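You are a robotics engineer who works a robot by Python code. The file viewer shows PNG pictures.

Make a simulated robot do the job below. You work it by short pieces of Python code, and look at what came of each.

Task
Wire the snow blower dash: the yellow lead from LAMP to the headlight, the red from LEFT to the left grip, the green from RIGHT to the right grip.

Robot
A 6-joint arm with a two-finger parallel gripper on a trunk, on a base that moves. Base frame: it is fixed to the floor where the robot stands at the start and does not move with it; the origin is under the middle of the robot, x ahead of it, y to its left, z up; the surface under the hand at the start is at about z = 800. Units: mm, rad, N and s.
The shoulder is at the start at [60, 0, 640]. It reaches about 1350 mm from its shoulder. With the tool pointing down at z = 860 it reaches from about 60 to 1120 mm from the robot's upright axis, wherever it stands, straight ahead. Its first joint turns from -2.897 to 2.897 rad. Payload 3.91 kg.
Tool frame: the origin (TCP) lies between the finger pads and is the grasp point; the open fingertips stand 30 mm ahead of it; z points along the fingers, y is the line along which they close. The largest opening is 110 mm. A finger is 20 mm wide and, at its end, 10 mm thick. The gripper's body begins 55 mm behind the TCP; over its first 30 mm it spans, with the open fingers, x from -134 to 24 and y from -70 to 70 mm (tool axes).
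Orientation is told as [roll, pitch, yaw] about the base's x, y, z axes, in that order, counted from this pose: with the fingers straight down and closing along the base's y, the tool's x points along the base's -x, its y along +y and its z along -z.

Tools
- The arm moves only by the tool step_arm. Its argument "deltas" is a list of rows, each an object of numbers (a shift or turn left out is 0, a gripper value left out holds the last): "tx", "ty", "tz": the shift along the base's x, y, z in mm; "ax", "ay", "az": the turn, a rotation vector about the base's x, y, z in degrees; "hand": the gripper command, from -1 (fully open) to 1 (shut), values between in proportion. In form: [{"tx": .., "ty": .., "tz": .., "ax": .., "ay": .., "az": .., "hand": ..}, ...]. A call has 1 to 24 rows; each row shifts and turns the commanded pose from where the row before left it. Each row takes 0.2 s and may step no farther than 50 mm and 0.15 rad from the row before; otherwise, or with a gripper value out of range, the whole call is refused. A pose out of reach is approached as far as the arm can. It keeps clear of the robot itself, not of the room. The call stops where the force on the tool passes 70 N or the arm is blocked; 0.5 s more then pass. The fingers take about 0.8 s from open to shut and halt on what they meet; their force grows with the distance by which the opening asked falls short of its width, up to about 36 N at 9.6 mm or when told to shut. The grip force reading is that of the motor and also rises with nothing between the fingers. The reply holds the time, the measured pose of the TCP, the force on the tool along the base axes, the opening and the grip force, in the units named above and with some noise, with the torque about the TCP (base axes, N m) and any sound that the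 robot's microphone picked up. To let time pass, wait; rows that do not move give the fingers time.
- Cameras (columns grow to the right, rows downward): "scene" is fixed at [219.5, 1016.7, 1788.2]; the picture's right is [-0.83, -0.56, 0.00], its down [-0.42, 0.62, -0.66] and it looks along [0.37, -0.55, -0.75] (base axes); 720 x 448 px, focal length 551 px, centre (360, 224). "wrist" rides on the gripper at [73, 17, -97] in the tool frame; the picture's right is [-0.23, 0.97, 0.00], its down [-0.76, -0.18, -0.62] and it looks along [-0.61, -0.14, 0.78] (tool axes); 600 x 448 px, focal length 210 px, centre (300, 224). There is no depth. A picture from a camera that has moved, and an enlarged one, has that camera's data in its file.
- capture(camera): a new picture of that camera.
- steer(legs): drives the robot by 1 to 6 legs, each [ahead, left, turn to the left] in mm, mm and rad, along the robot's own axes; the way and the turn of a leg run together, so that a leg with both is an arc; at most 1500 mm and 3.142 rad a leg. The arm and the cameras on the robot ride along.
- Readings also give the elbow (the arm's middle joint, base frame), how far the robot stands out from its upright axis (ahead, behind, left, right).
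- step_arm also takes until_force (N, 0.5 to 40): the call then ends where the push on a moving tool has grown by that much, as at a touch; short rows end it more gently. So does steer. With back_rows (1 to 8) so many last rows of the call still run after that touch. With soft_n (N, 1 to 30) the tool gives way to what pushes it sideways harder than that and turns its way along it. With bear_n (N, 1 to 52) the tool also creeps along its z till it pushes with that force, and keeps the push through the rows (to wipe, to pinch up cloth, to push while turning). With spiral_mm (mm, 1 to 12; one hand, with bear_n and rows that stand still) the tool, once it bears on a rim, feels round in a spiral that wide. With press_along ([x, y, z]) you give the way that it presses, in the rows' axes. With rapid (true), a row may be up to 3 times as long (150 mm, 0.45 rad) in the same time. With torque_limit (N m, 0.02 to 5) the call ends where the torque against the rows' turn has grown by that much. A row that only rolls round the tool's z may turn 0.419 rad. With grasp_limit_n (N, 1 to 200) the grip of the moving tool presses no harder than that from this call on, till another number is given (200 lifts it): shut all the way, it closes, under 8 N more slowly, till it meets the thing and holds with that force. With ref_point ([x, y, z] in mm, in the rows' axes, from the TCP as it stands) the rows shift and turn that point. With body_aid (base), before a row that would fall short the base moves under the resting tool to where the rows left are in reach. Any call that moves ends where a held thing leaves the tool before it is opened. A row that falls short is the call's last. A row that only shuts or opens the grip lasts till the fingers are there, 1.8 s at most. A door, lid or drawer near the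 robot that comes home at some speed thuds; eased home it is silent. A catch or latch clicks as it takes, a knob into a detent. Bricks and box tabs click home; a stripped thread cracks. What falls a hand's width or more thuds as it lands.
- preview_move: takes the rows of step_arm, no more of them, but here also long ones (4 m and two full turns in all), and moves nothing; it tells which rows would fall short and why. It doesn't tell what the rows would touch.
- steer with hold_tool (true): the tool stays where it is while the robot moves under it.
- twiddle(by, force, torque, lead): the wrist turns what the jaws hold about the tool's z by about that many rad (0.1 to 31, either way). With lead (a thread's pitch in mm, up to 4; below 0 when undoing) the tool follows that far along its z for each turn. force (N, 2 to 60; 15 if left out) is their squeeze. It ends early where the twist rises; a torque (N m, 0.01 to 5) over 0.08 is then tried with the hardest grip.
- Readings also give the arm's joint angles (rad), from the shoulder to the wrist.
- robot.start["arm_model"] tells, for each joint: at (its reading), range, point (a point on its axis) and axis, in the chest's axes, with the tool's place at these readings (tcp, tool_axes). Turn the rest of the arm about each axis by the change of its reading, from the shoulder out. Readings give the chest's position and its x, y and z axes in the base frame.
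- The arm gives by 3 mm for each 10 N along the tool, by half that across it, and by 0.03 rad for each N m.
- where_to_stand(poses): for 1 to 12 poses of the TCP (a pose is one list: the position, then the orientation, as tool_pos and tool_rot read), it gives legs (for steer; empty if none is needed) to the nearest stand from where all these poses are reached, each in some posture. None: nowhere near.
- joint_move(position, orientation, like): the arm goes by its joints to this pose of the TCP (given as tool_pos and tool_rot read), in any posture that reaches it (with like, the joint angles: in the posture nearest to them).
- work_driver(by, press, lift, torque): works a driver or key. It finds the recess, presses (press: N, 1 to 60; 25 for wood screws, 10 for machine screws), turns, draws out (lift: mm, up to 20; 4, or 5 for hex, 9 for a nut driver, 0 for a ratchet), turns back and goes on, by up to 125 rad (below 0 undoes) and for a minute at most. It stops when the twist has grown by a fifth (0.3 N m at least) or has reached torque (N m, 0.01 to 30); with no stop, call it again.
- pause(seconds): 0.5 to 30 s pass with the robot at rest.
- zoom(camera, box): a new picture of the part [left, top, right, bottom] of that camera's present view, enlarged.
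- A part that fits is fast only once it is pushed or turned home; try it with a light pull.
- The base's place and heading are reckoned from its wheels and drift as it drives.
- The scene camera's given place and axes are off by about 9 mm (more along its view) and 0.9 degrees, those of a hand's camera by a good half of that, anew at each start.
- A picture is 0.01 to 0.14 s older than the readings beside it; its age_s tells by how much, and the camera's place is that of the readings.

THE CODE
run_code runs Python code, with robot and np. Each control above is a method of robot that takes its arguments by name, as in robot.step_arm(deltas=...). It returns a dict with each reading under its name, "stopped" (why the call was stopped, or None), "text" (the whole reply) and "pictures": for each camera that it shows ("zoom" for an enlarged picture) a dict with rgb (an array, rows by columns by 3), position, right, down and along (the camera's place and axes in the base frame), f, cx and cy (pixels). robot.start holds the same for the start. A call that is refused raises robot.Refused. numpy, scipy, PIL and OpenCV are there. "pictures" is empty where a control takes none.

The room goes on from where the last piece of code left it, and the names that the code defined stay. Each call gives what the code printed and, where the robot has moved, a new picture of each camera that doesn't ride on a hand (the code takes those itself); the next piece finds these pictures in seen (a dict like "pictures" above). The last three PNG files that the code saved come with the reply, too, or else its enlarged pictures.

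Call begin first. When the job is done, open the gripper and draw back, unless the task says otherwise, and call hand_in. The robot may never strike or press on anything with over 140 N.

Request:
begin()

```text
The code runs in /workdir/runs/start0.
time_s: 0.0
tool_pos: [519.2, 472.6, 1244.9]
tool_rot: [0.0, 0.001, -0.001]
contact_force: [-0.5, -0.1, -0.9]
wrist_torque: [-0.01, -0.03, 0.0]
gripper_width: 110.1
grip_force: 0.2
joint angles: [-0.801, 0.194, 0.0, 1.011, 0.0, 1.936, 0.801]
elbow: [169.6, 116.2, 1216.0]
robot x, y, heading: [-1.7, -0.2, -0.001]
stands out: [657.0, 305.0, 543.0, 305.0]
chest position: [62.4, 1.5, 638.3]
chest axes: [[1.0, 0.0, -0.0029], [0.0, 1.0, -0.002], [0.0029, 0.002, 1.0]]
at 0 s; pictures: scene
```

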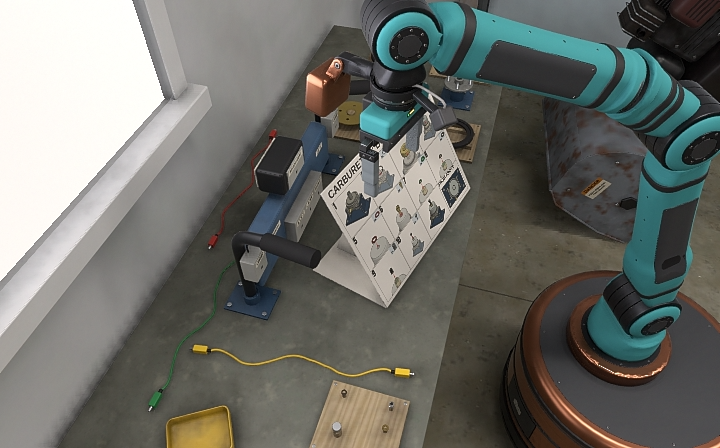

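```python
from PIL import Image
import json
print({k:v for k,v in robot.start.items() if k not in('pictures',)})
def save(p,name,scale=1):
    im=Image.fromarray(np.asarray(p['rgb']).astype(np.uint8))
    if scale!=1: im=im.resize((int(im.width*scale),int(im.height*scale)),Image.LANCZOS)
    im.save(name)
r=robot.capture(camera='wrist')
w0=r['pictures']['wrist']; save(w0,'w0.png',2)
print({k:v for k,v in w0.items() if k!='rgb'})
r=robot.zoom(camera='scene',box=[180,40,480,330]); z0=r['pictures']['zoom']; save(z0,'z0.png')
print({k:v for k,v in z0.items() if k!='rgb'}, z0['rgb'].shape)
r=robot.zoom(camera='scene',box=[130,220,450,440]); z1=r['pictures']['zoom']; save(z1,'z1.png')
```

```text
{'stopped': None, 'text': 'time_s: 0.0\ntool_pos: [519.2, 472.6, 1244.9]\ntool_rot: [0.0, 0.001, -0.001]\ncontact_force: [-0.5, -0.1, -0.9]\nwrist_torque: [-0.01, -0.03, 0.0]\ngripper_width: 110.1\ngrip_force: 0.2\njoint angles: [-0.801, 0.194, 0.0, 1.011, 0.0, 1.936, 0.801]\nelbow: [169.6, 116.2, 1216.0]\nrobot x, y, heading: [-1.7, -0.2, -0.001]\nstands out: [657.0, 305.0, 543.0, 305.0]\nchest position: [62.4, 1.5, 638.3]\nchest axes: [[1.0, 0.0, -0.0029], [0.0, 1.0, -0.002], [0.0029, 0.002, 1.0]]', 'time_s': 0.0, 'tool_pos': [519.2, 472.6, 1244.9], 'tool_rot': [0.0, 0.001, -0.001], 'contact_force': [-0.5, -0.1, -0.9], 'wrist_torque': [-0.01, -0.03, 0.0], 'gripper_width': 110.1, 'grip_force': 0.2, 'joint angles': [-0.801, 0.194, 0.0, 1.011, 0.0, 1.936, 0.801], 'elbow': [169.6, 116.2, 1216.0], 'robot x, y, heading': [-1.7, -0.2, -0.001], 'stands out': [657.0, 305.0, 543.0, 305.0], 'chest position': [62.4, 1.5, 638.3], 'chest axes': [[1.0, 0.0, -0.0029], [0.0, 1.0, -0.002], [0.0029, 0.002, 1.0]], 'arm_model': {'at': [-0.80076, 0.19443, 0.0, 1.01037, -0.00052, 1.9347, 0.80058], 'range':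 [[-2.86234, 2.86234], [-1.46608, 2.05949], [0.0, 0.0], [0.03491, 2.56563], [-2.86234, 2.86234], [-2.00713, 2.00713], [-3.00197, 3.00197]], 'point': [[-1.4, -1.0, -149.3], [-1.9, -1.3, 0.7], [21.5, 23.0, 175.3], [107.7, 112.3, 574.0], [209.7, 217.6, 680.3], [451.2, 466.7, 814.8], [451.5, 467.0, 744.8]], 'axis': [[0.0029, 0.002, -1.0], [-0.7179, 0.6961, -0.0007], [0.0, 0.0, 0.0], [-0.7179, 0.6961, -0.0007], [0.6489, 0.6696, 0.3612], [-0.7178, 0.6963, -0.0011], [0.0047, 0.0032, -1.0]], 'slides': [False, False, False, False, False, False, False], 'tcp': [452.2, 467.4, 609.8], 'tool_axes': [[-1.0, 0.0, -0.0047], [0.0, 1.0, 0.0032], [0.0047, 0.0032, -1.0]]}}
{'position': array([ 447. ,  490.3, 1341.4]), 'right': array([ 0.2257,  0.9741, -0.0021]), 'down': array([ 0.7629, -0.1755,  0.6222]), 'along': array([ 0.6058, -0.1421, -0.7828]), 'f': 209.8, 'cx': 300.0, 'cy': 224.0, 'age_s': 0.04}
{'position': array([ 219.5, 1016.7, 1788.2]), 'right': array([-0.8291, -0.559 ,  0.    ]), 'down': array([-0.4188,  0.6211, -0.6625]), 'along': array([ 0.3703, -0.5493, -0.7491]), 'f': 850.9, 'cx': 406.3, 'cy': 284.2, 'age_s': 0.027} (448, 720, 3)
at 0 s; pictures: w0.png, z0.png, z1.png
```

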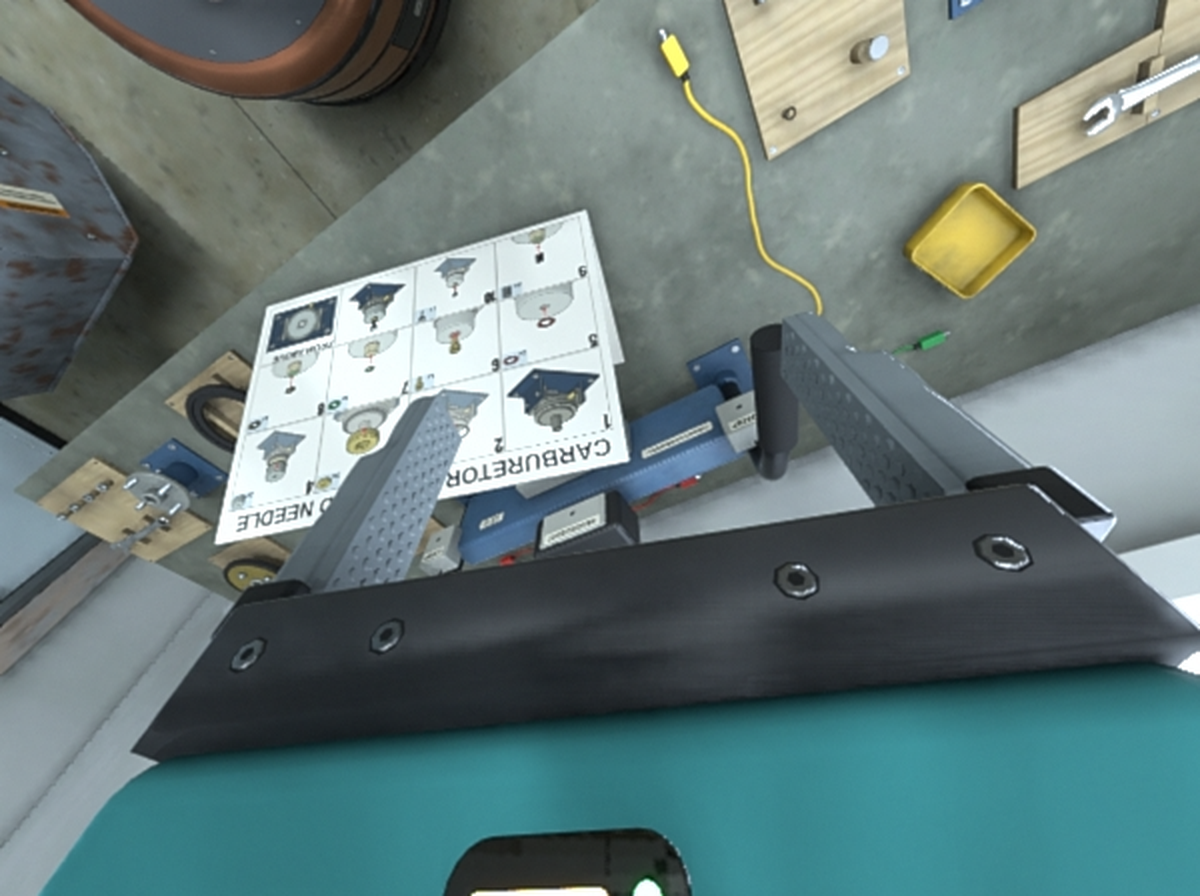

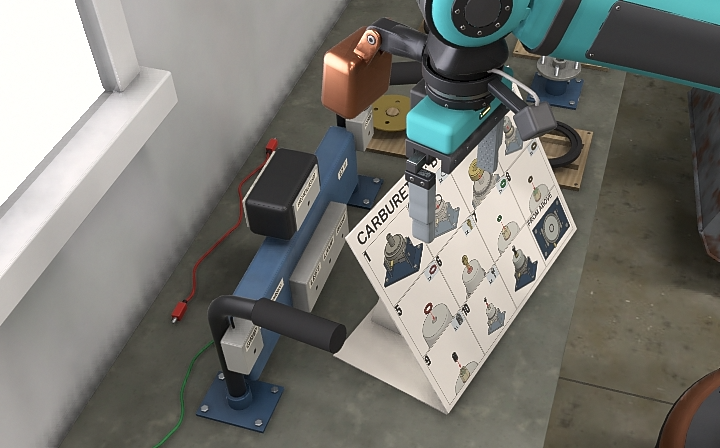

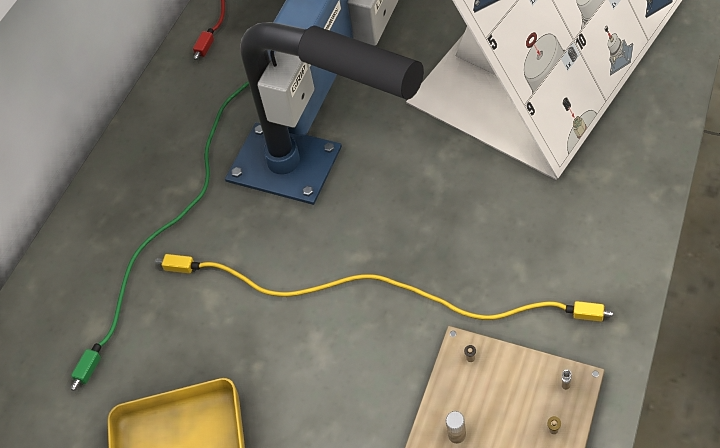

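```python
from scipy.spatial.transform import Rotation as Rot
np.set_printoptions(precision=2,suppress=True)
def ray(p,u,v):
    d=np.array(p['along'])+np.array(p['right'])*(u-p['cx'])/p['f']+np.array(p['down'])*(v-p['cy'])/p['f']
    return np.array(p['position'],float),d/np.linalg.norm(d)
def atz(p,u,v,z=800):
    o,d=ray(p,u,v); return o+d*(z-o[2])/d[2]
def proj(p,X):
    d=np.array(X,float)-p['position']; a=d@p['along']
    return np.array([p['cx']+p['f']*(d@p['right'])/a,p['cy']+p['f']*(d@p['down'])/a])
def tri(obs):
    A=np.zeros((3,3));b=np.zeros(3);rs=[]
    for p,u,v in obs:
        o,d=ray(p,u,v);M=np.eye(3)-np.outer(d,d);A+=M;b+=M@o;rs.append((o,M))
    X=np.linalg.solve(A,b)
    return X,[round(float(np.linalg.norm(M@(X-o))),2) for o,M in rs]
s0=robot.start['pictures']['scene']
for n,(u,v) in dict(y1=(403,372),y2=(200,349),g1=(155,399),r1=(213,241),r2=(273,134),foot=(252,301),foot2=(335,165),cardA=(387,307),cardB=(314,270),cardC=(471,187),edge1=(425,448),edge2=(500,100),wall1=(60,448),wall2=(335,25)).items():
    print(n,atz(s0,u,v))
print(tri([(s0,403,372),(w0,674/2,55/2)]))
print(tri([(s0,155,399),(w0,930/2,341/2)]))
print('card corners',tri([(s0,387,307),(w0,585/2,210/2)]),tri([(s0,321,193),(w0,630/2,462/2)]),tri([(s0,471,187),(w0,268/2,305/2)]))
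print('grip end',tri([(s0,316,259),(w0,768/2,335/2)]))
r=robot.zoom(camera='scene',box=[230,100,370,240]); z2=r['pictures']['zoom']; save(z2,'z2.png')
r=robot.zoom(camera='scene',box=[210,200,350,320]); z3=r['pictures']['zoom']; save(z3,'z3.png')
r=robot.zoom(camera='scene',box=[280,0,500,170]); z4=r['pictures']['zoom']; save(z4,'z4.png')
```

```text
y1 [425.26 562.58 800.  ]
y2 [786.52 746.47 800.  ]
g1 [781.59 868.5  800.  ]
r1 [962.56 527.52 800.  ]
r2 [1097.97  149.33  800.  ]
foot [776.37 602.43 800.  ]
foot2 [879.32 156.27 800.  ]
cardA [529.78 454.34 800.  ]
cardB [716.49 462.98 800.  ]
cardC [543.97  29.79 800.  ]
edge1 [318.6  664.82 800.  ]
edge2 [ 637.62 -352.41  800.  ]
wall1 [ 851.66 1024.22  800.  ]
wall2 [1303.66 -434.02  800.  ]
(array([421.69, 566.47, 809.87]), [1.65, 1.65])
(array([779.46, 869.28, 806.38]), [1.31, 1.31])
card corners (array([527.59, 454.09, 800.48]), [2.08, 2.08]) (array([ 680.83,  462.17, 1064.52]), [1.06, 1.06]) (array([536.72,  44.12, 817.96]), [3.18, 3.18])
grip end (array([ 600.92,  581.79, 1047.54]), [2.06, 2.06])
at 0 s; pictures: z2.png, z3.png, z4.png
```

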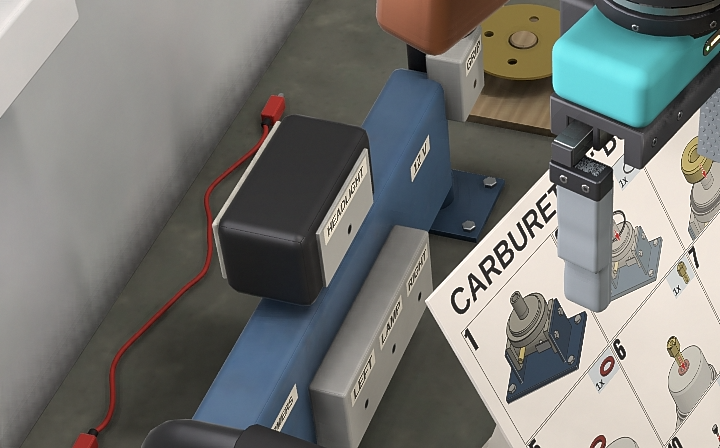

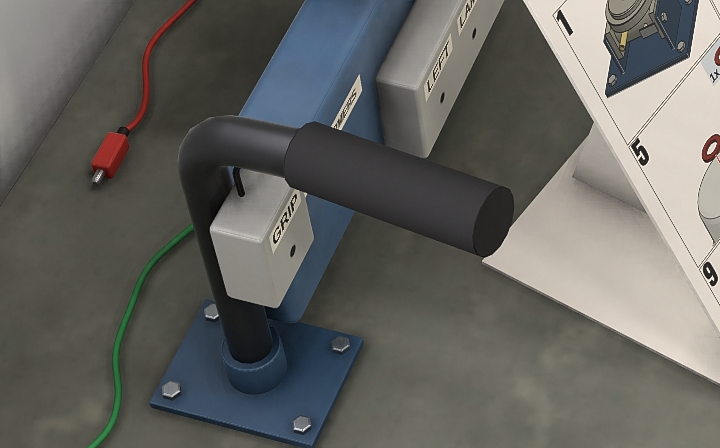

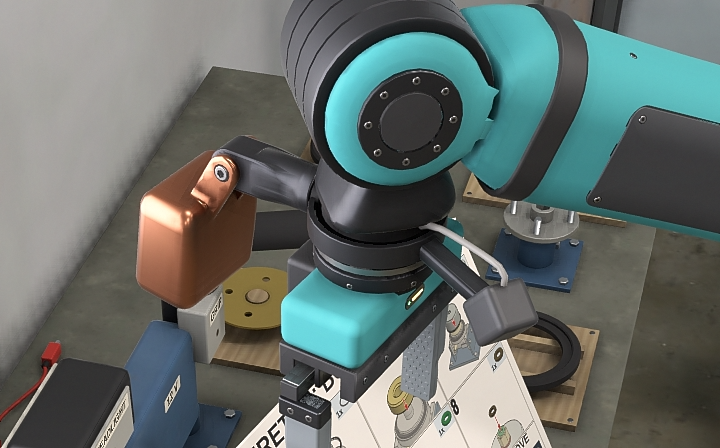

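```python
R0=np.diag([-1.,1,-1])
def Rof(rpy): return Rot.from_euler('xyz',rpy).as_matrix()@R0
def rpyof(R): return Rot.from_matrix(R@R0).as_euler('xyz')
last=robot.start
def upd(r):
    global last
    if 'tool_pos' in r: last=r
    return r
def P(): return np.array(last['tool_pos'],float)
def RR(): return Rof(last['tool_rot'])
def show(r=None):
    r=r or last
    print('t',r['time_s'],'pos',r['tool_pos'],'rot',r['tool_rot'],'F',r['contact_force'],'T',r['wrist_torque'],'w',r['gripper_width'],'g',r['grip_force'],'stop',r['stopped'])
def rows_to(p0,Ra,p1,Rb,step=40,astep=0.12,hand=None,nmin=1):
    d=np.array(p1,float)-p0; rv=Rot.from_matrix(Rb@Ra.T).as_rotvec()
    n=max(nmin,int(np.ceil(max(np.linalg.norm(d)/step,np.linalg.norm(rv)/astep))))
    row=dict(tx=d[0]/n,ty=d[1]/n,tz=d[2]/n,ax=np.degrees(rv[0])/n,ay=np.degrees(rv[1])/n,az=np.degrees(rv[2])/n)
    row={k:float(v) for k,v in row.items()}
    if hand is not None: row['hand']=hand
    return [dict(row) for _ in range(n)]
def go(p=None,R=None,step=40,astep=0.12,hand=None,quiet=False,**kw):
    p=P() if p is None else p; R=RR() if R is None else R
    rows=rows_to(P(),RR(),p,R,step,astep,hand)
    for i in range(0,len(rows),24):
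        r=upd(robot.step_arm(deltas=rows[i:i+24],**kw))
        if r['stopped']: break
    if not quiet: show(r)
    return r
def ori(yaw=0,tilt=0,roll=0):
    # tilt: fingers lean toward the heading yaw (deg); camera stays on the lower/back side
    return Rot.from_euler('z',yaw,degrees=True).as_matrix()@Rot.from_euler('y',-tilt,degrees=True).as_matrix()@R0@Rot.from_euler('z',roll,degrees=True).as_matrix()
def cap(name=None,cam='wrist',scale=2):
    p=robot.capture(camera=cam)['pictures'][cam]
    if name: save(p,name+'.png',scale)
    return p
def zm(box,name=None,cam='wrist',scale=1):
    p=robot.zoom(camera=cam,box=[int(round(b)) for b in box])['pictures']['zoom']
    if name: save(p,name+'.png',scale)
    return p
print(ori(0,30)[:,2])
r=go([660,400,1230],ori(13,0))
print(r['text'])
w1=cap('w1')
```

```text
[ 0.5   0.   -0.87]
t 2.1 pos [659.2, 398.3, 1232.9] rot [-0.005, 0.0, 0.225] F [-0.2, -0.4, 0.1] T [0.02, -0.01, 0.0] w 110.1 g 0.0 stop None
time_s: 2.1
tool_pos: [659.2, 398.3, 1232.9]
tool_rot: [-0.005, 0.0, 0.225]
contact_force: [-0.2, -0.4, 0.1]
wrist_torque: [0.02, -0.01, 0.0]
gripper_width: 110.1
grip_force: 0.0
joint angles: [-0.588, 0.312, 0.0, 0.867, -0.003, 1.958, 0.363]
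elbow: [250.0, 126.5, 1187.6]
joints allow a turn about the tool's z of: [2.094, -2.793]
robot x, y, heading: [-1.7, -0.2, -0.001]
stands out: [800.0, 305.0, 470.0, 305.0]
chest position: [62.9, 1.4, 638.3]
chest axes: [[1.0, -0.0001, -0.0037], [0.0001, 1.0, -0.0018], [0.0037, 0.0018, 1.0]]
at 2 s; pictures: scene, w1.png
```

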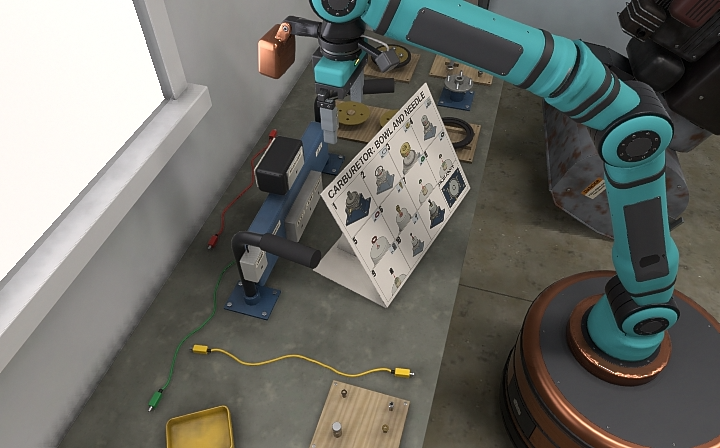

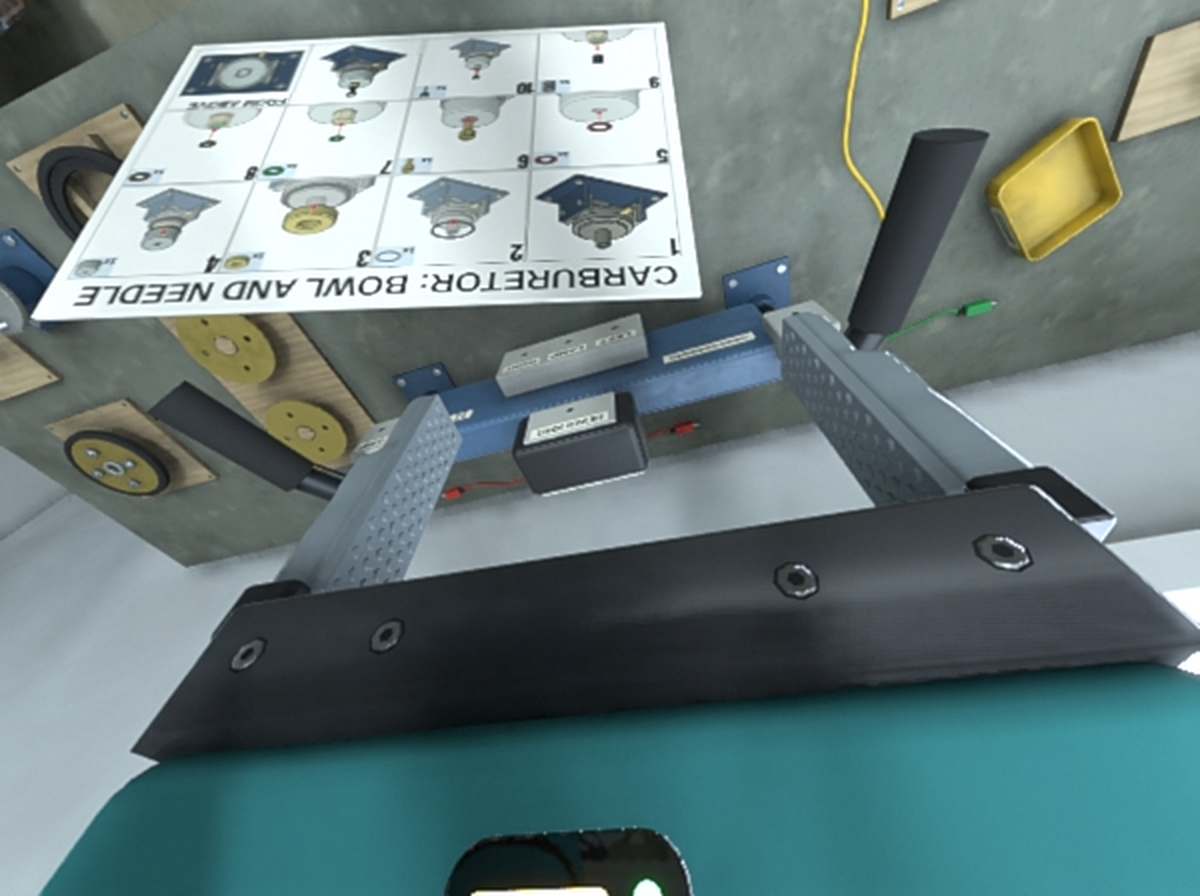

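```python
a1=zm([230,140,350,260],'a1')
r=go([830,400,1260],ori(13,0))
w2=cap('w2')
a2=zm([160,0,460,224],'a2',scale=2)
```

```text
t 3.1 pos [704.4, 397.1, 1236.0] rot [0.008, -0.007, 0.225] F [0.2, -0.1, -0.6] T [0.0, 0.02, 0.01] w 110.1 g 0.1 stop None
at 3 s; pictures: scene, a1.png, w2.png, a2.png
```

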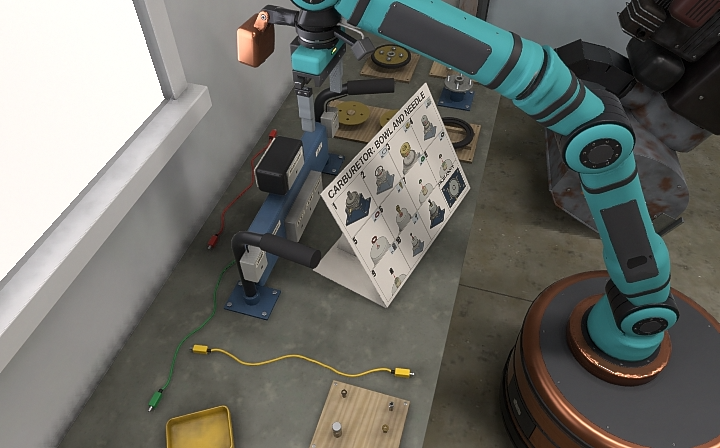

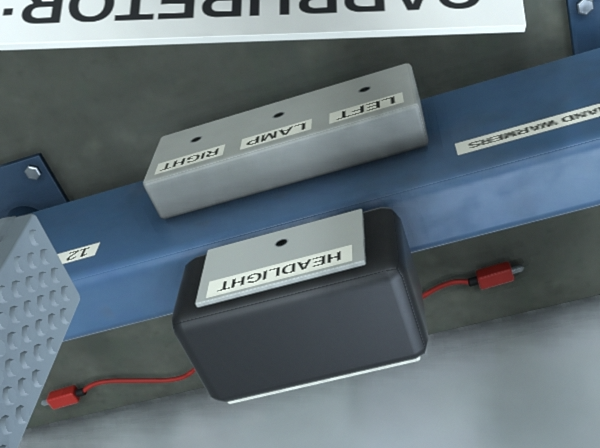

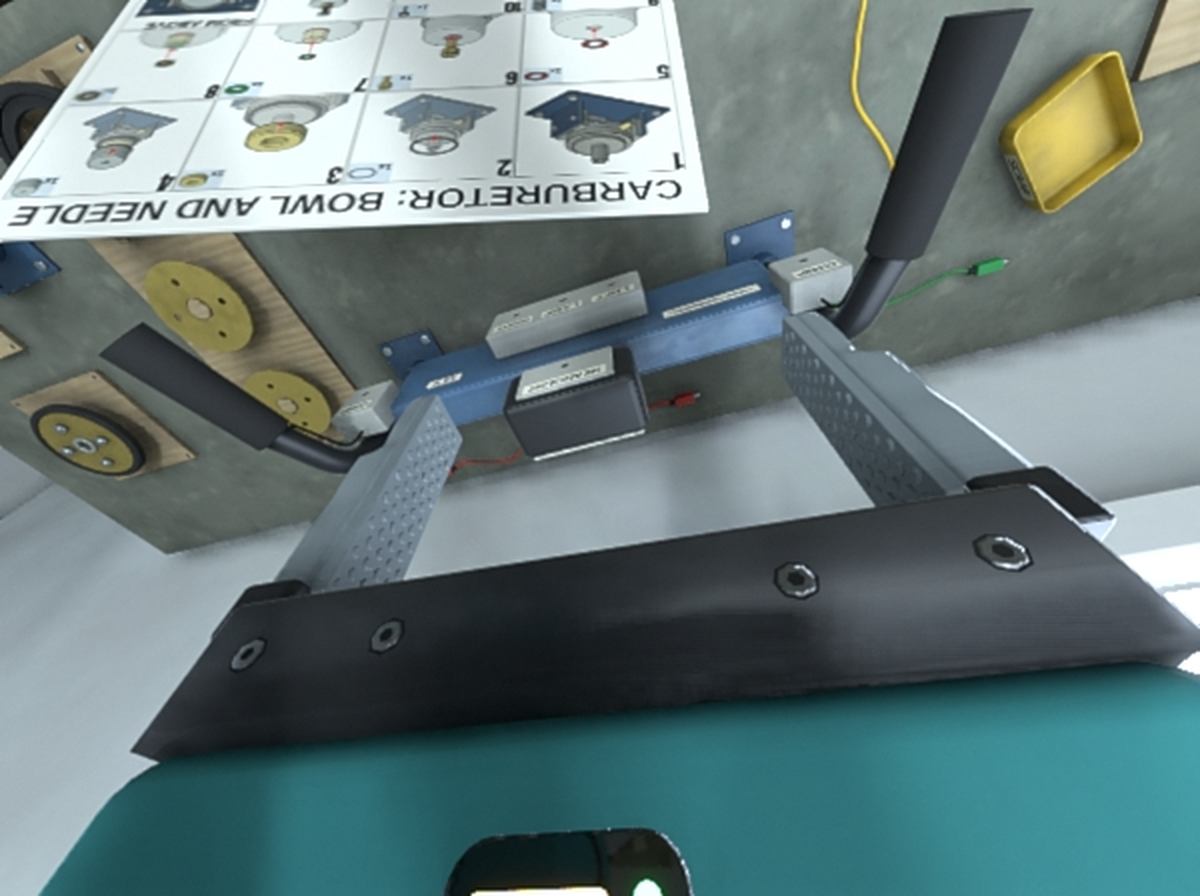

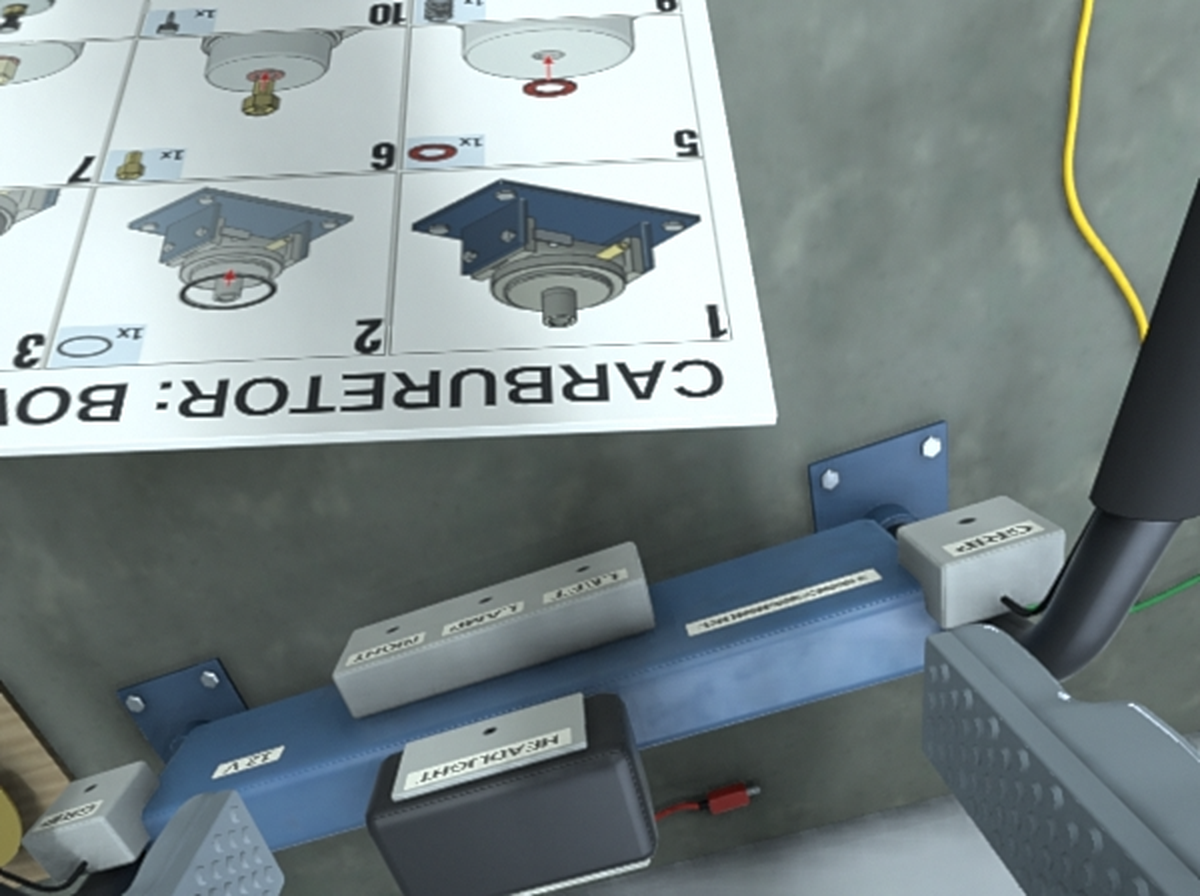

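```python
print(last['text'])
print('HEAD',tri([(z2,350,229),(a1,282,242),(a2,489/2,731/2)]))
print('LAMP',tri([(z2,393,350),(a1,278,115),(a2,486/2,600/2)]))
print('LEFT',tri([(z2,366,404),(z3,443,98),(a1,364,89),(a2,583/2,569/2)]))
print('RIGHT',tri([(z2,419,299),(a1,196,139),(a2,392/2,630/2)]))
print('GL',tri([(z3,293,251),(a2,966/2,521/2)]))
print('GR',tri([(z2,474,85),(a2,91/2,788/2)]))
print('card TL',tri([(z2,426,299),(a1,526,29),(a2,776/2,421/2),(w1,700/2,297/2)]))
s1=seen['scene']
print('card TR',tri([(s1,426,82),(w1,31/2,318/2),(w0,216/2,544/2)]))
print('card BL',tri([(s1,387,307),(w1,664/2,22/2),(w0,585/2,210/2)]))
print('card BR',tri([(s1,471,187),(w1,193/2,45/2),(w0,268/2,305/2)]))
print('gripL end',tri([(z3,494,221),(w1,952/2,134/2),(w2,988/2,12/2)]))
print('gripR end',tri([(s1,392,86),(w1,168/2,398/2),(w2,120/2,340/2)]))
print('red1',tri([(z3,111,154),(a1,495,276)]),'red2',tri([(z2,273,110),(a1,62,398)]))
print(robot.preview_move(deltas=[dict(tx=100,tz=-100)])['text'])
```

```text
time_s: 3.1
tool_pos: [704.4, 397.1, 1236.0]
tool_rot: [0.008, -0.007, 0.225]
contact_force: [0.2, -0.1, -0.6]
wrist_torque: [0.0, 0.02, 0.01]
gripper_width: 110.1
grip_force: 0.1
joint angles: [-0.552, 0.407, 0.0, 0.716, 0.005, 2.007, 0.33]
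elbow: [296.8, 143.6, 1168.4]
out of reach, approached as far as the arm can: row 2 (row 2: joint 5 at its end (1 is at the shoulder); short by 25.0 mm and 0.0 rad)
joints allow a turn about the tool's z of: [1.92, -2.618]
robot x, y, heading: [-1.8, -0.2, -0.001]
stands out: [845.0, 305.0, 469.0, 305.0]
chest position: [62.9, 1.7, 639.2]
chest axes: [[1.0, 0.0, -0.0041], [-0.0001, 1.0, -0.002], [0.0041, 0.002, 1.0]]
HEAD (array([822.46, 365.71, 967.87]), [1.0, 0.53, 1.49])
LAMP (array([799.83, 358.39, 854.38]), [1.97, 0.89, 1.99])
LEFT (array([781.41, 413.45, 859.05]), [1.71, 0.99, 1.02, 1.95])
RIGHT (array([819.17, 301.91, 848.63]), [1.87, 0.59, 2.03])
GL (array([738.46, 586.03, 928.42]), [1.31, 1.31])
GR (array([901.2 , 113.93, 889.24]), [2.44, 2.44])
card TL (array([ 676.8 ,  461.44, 1061.59]), [4.27, 1.33, 2.31, 0.99])
card TR (array([ 676.56,   68.91, 1089.37]), [6.74, 4.33, 3.87])
card BL (array([525.23, 454.66, 804.64]), [3.85, 3.18, 0.97])
card BR (array([537.45,  37.24, 813.  ]), [4.98, 3.69, 1.65])
gripL end (array([ 596.33,  583.48, 1052.51]), [4.22, 1.98, 2.42])
gripR end (array([ 740.68,  102.78, 1079.18]), [11.42, 6.35, 5.47])
red1 (array([965.99, 526.14, 798.17]), [2.52, 2.52]) red2 (array([1128.47,  122.79,  773.18]), [5.57, 5.57])
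every row is in reach
at 3 s; pictures: scene
```

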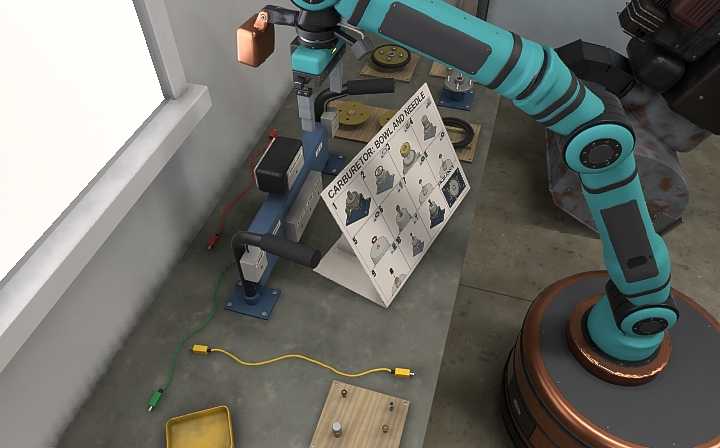

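```python
def prev(p,R):
    d=np.array(p,float)-P(); rv=np.degrees(Rot.from_matrix(R@RR().T).as_rotvec())
    return robot.preview_move(deltas=[dict(tx=float(d[0]),ty=float(d[1]),tz=float(d[2]),ax=float(rv[0]),ay=float(rv[1]),az=float(rv[2]))])['text']
views=[('w0',w0),('w1',w1),('w2',w2)]
print(prev([540,720,1200],ori(-50,10)))
r=go([540,720,1200],ori(-50,10))
w3=cap('w3')
print(last['text'])
```

```text
would fall short: row 1 (row 1: joint 5 at its end (1 is at the shoulder); short by 148.0 mm and 0.454 rad; no clear posture reaches the last pose from here; it does with the base 141.0 mm ahead and 141.0 to the left; with body_aid the robot looks for a place from which the rows are in reach)
t 5.1 pos [602.9, 593.8, 1212.5] rot [-0.018, -0.111, -0.43] F [0.0, 0.4, 0.0] T [0.04, -0.01, 0.01] w 110.1 g 0.1 stop None
time_s: 5.1
tool_pos: [602.9, 593.8, 1212.5]
tool_rot: [-0.018, -0.111, -0.43]
contact_force: [0.0, 0.4, 0.0]
wrist_torque: [0.04, -0.01, 0.01]
gripper_width: 110.1
grip_force: 0.1
joint angles: [-0.859, 0.497, 0.0, 0.618, -0.124, 2.005, 1.237]
elbow: [268.6, 244.0, 1138.2]
out of reach, approached as far as the arm can: row 7 (row 7: joint 5 at its end (1 is at the shoulder); short by 37.0 mm and 0.105 rad)
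joints allow a turn about the tool's z of: [1.047, -3.491]
robot x, y, heading: [-1.7, -0.2, -0.001]
stands out: [738.0, 305.0, 674.0, 305.0]
chest position: [63.1, 1.7, 639.0]
chest axes: [[1.0, 0.0001, -0.0037], [-0.0001, 1.0, -0.0032], [0.0037, 0.0032, 1.0]]
at 5 s; pictures: scene, w3.png
```

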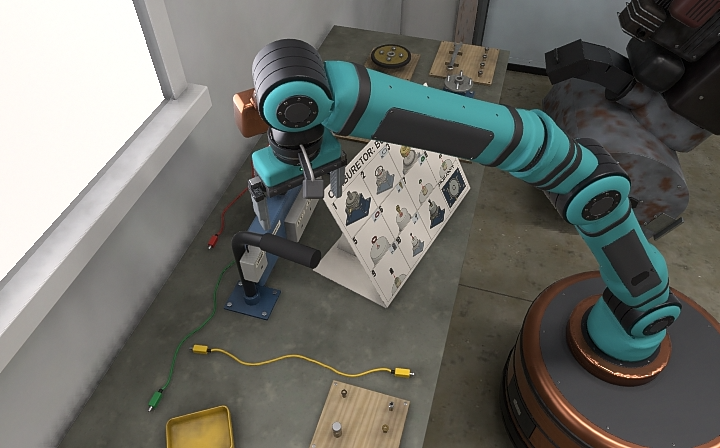

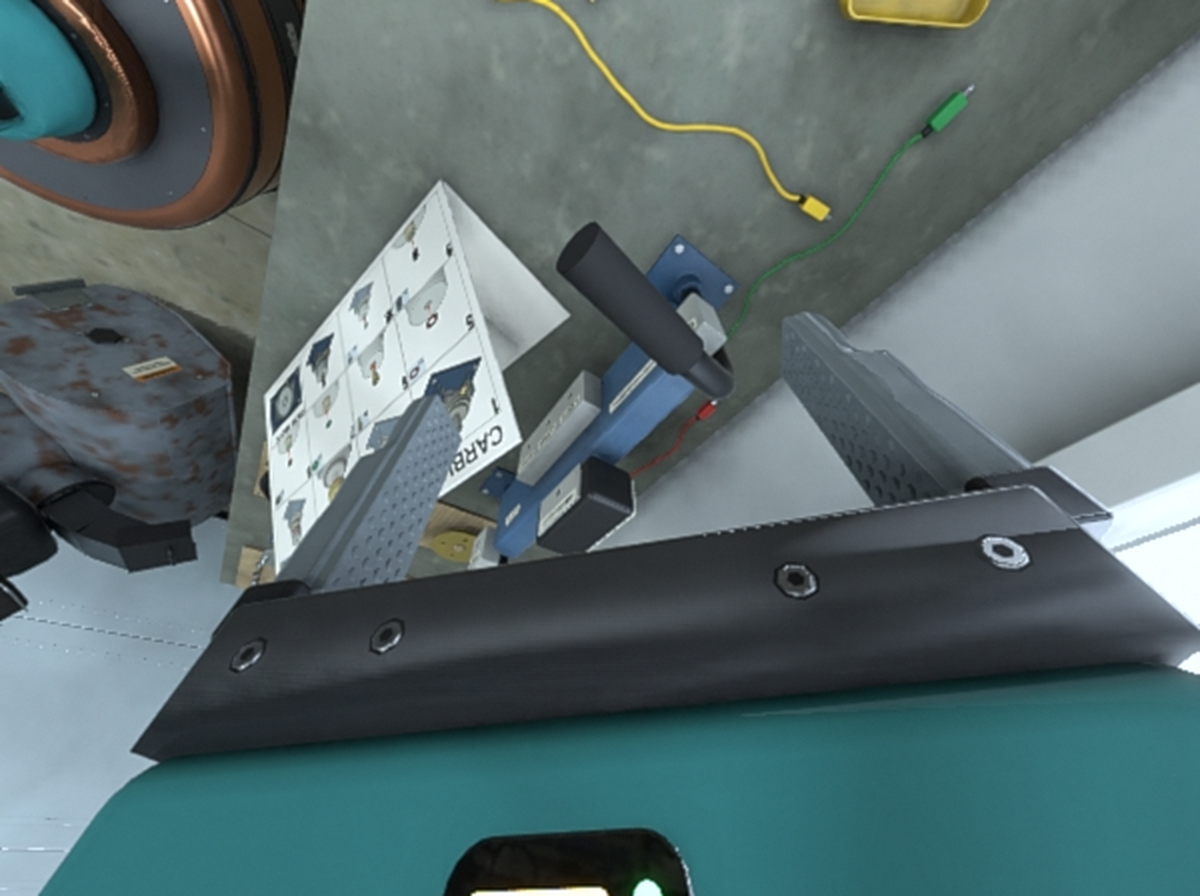

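```python
from scipy.optimize import least_squares
AM=robot.start['arm_model']; AT=np.array(AM['at']); RG=np.array(AM['range']); PT=np.array(AM['point']); AX=np.array(AM['axis'])
T0=np.array(AM['tcp']); TA=np.array(AM['tool_axes']).T
u_,s_,vt_=np.linalg.svd(TA); TA=u_@vt_
def fk(q,chest=None):
    R=np.eye(3);t=np.zeros(3);pts=[];axs=[]
    for i in range(7):
        pts.append(R@PT[i]+t);axs.append(R@AX[i])
        if i==2: continue
        Ri=Rot.from_rotvec(AX[i]/np.linalg.norm(AX[i])*(q[i]-AT[i])).as_matrix()
        t=R@(PT[i]-Ri@PT[i])+t; R=R@Ri
    cp,cR=chest if chest is not None else (np.array(last['chest position']),np.array(last['chest axes']).T)
    return cR@(R@T0+t)+cp, cR@R@TA, np.array([cR@p+cp for p in pts]), np.array([cR@a for a in axs])
IDX=[0,1,3,4,5,6]
def ik(p,R,q0=None,chest=None):
    q=np.array(last['joint angles'] if q0 is None else q0,float)
    for it in range(60):
        tp,tR,pts,axs=fk(q,chest)
        e=np.r_[np.array(p)-tp,300*Rot.from_matrix(R@tR.T).as_rotvec()]
        if np.linalg.norm(e)<0.1: break
        J=np.array([np.r_[np.cross(axs[i],tp-pts[i]),300*axs[i]] for i in IDX]).T
        dq=np.linalg.solve(J.T@J+25*np.eye(6),J.T@e)
        m=np.abs(dq).max()
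        if m>0.25: dq*=0.25/m
        q[IDX]+=dq
    marg=np.minimum(q-RG[:,0],RG[:,1]-q)[IDX].min()
    return q,round(float(np.linalg.norm(e)),1),round(float(marg),2)
tp,tR,pts,axs=fk(last['joint angles']); print(tp,rpyof(tR),P(),last['tool_rot']);print(pts)
for p,R in [([560,720,1000],ori(-70,20)),([520,700,1000],ori(-50,30)),([500,650,980],ori(-40,30)),([620,700,950],ori(-70,30)),([830,400,1200],ori(18,15)),([830,400,1150],ori(18,0)),([880,600,1150],ori(18,10))]:
    print(p,ik(p,R))
```

```text
[ 600.29  590.37 1216.49] [-0.01 -0.11 -0.43] [ 602.9  593.8 1212.5] [-0.018, -0.111, -0.43]
[[  61.15    0.22  489.71]
 [  61.2     0.4   639.71]
 [ 116.69   64.78  795.92]
 [ 272.7   245.78 1138.36]
 [ 362.2   349.59 1256.71]
 [ 580.54  602.73 1420.16]
 [ 587.24  598.58 1350.61]]
[560, 720, 1000] (array([-1.03,  0.61,  0.  ,  0.88, -0.28,  1.87,  2.19]), 0.0, 0.14)
[520, 700, 1000] (array([-1.1 ,  0.5 ,  0.  ,  1.09, -0.49,  1.76,  1.93]), 0.0, 0.25)
[500, 650, 980] (array([-1.1 ,  0.36,  0.  ,  1.33, -0.51,  1.58,  1.83]), 0.0, 0.43)
[620, 700, 950] (array([-0.99,  0.67,  0.  ,  0.88, -0.44,  1.89,  2.14]), 0.0, 0.12)
[830, 400, 1200] (array([-0.49,  0.52,  0.  ,  0.63, -0.05,  1.73,  0.16]), 0.0, 0.27)
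[830, 400, 1150] (array([-0.48,  0.62,  0.  ,  0.54,  0.  ,  1.98,  0.16]), 0.0, 0.03)
[880, 600, 1150] (array([-0.64,  0.82,  0.  ,  0.25, -0.05,  1.9 ,  0.31]), 71.4, 0.11)
at 5 s; pictures: none, as the robot has not moved
```

```python
def chk(way,q0=None,verbose=True):
    q=np.array(last['joint angles']) if q0 is None else q0; p0,Ra=fk(q)[:2]; worst=9;we=0
    for p,R in way:
        rv=Rot.from_matrix(R@Ra.T).as_rotvec(); n=max(2,int(max(np.linalg.norm(np.array(p)-p0)/30,np.linalg.norm(rv)/0.1))+1)
        for k in range(1,n+1):
            q,e,m=ik(p0+(np.array(p)-p0)*k/n,Rot.from_rotvec(rv*k/n).as_matrix()@Ra,q)
            worst=min(worst,m);we=max(we,e)
        if verbose: print('  ',np.array(p),'q',q,'margin',worst,'err',we)
        p0=np.array(p,float);Ra=R
    return q,worst,we
way=[([500,640,1150],ori(-25,20)),([500,680,980],ori(-45,30))]
chk(way)
r=go(*way[0]); w4=cap('w4')
r=go(*way[1]); w5=cap('w5')
```

```text
[ 500  640 1150] q [-1.06  0.34  0.    1.02 -0.35  1.74  1.43] margin 0.08 err 0
   [500 680 980] q [-1.12  0.43  0.    1.23 -0.49  1.66  1.9 ] margin 0.08 err 0
t 6.4 pos [501.3, 638.1, 1150.1] rot [-0.004, -0.351, -0.428] F [0.2, -0.4, 0.0] T [0.0, 0.0, -0.01] w 110.1 g 0.0 stop None
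t 8.0 pos [498.0, 681.7, 981.2] rot [0.009, -0.525, -0.798] F [0.0, -0.1, -0.4] T [0.0, -0.01, 0.01] w 110.1 g 0.1 stop None
at 8 s; pictures: scene, w4.png, w5.png
```

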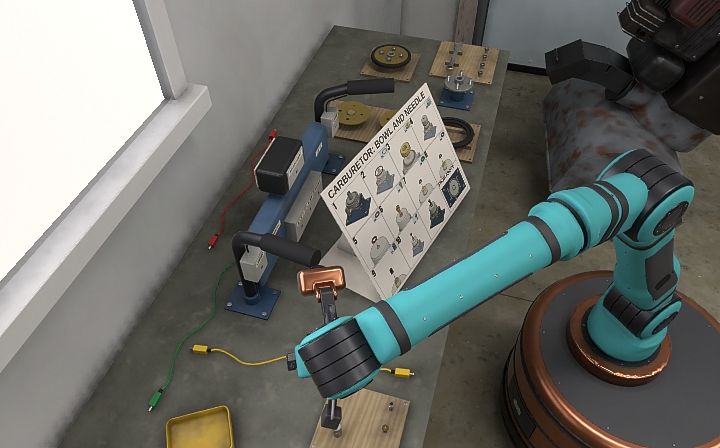

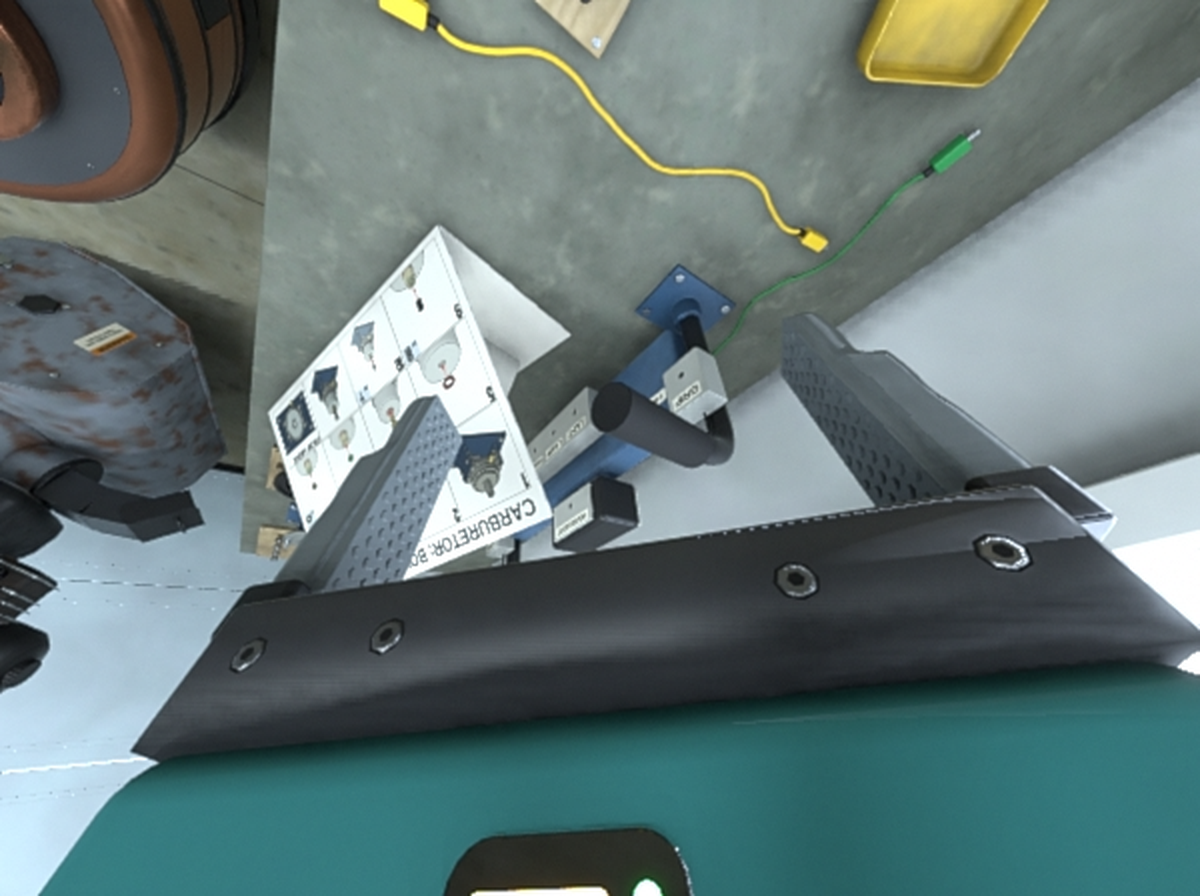

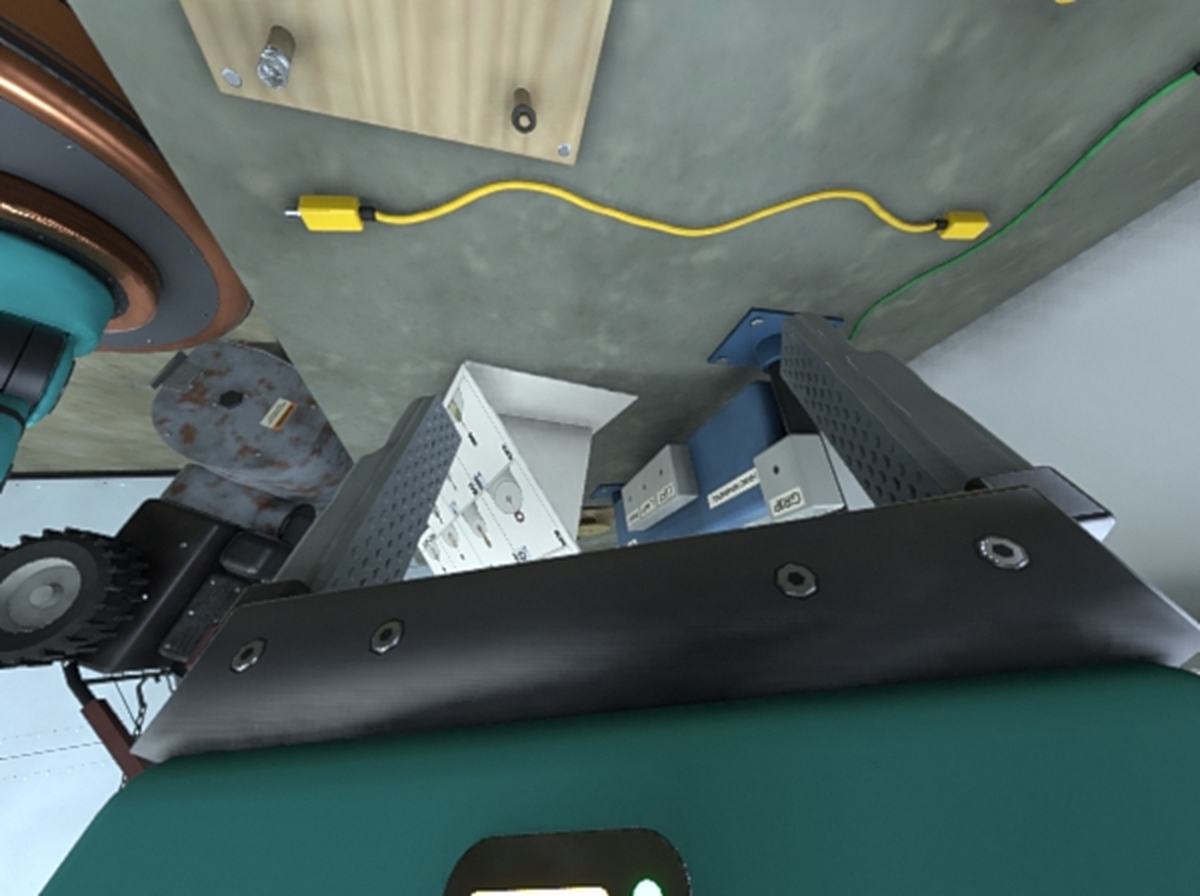

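```python
a5=zm([220,150,430,300],'a5',scale=2)
b5=zm([130,70,230,145],'b5')
c5=zm([440,80,530,147],'c5')
```

```text
at 8 s; pictures: a5.png, b5.png, c5.png
```

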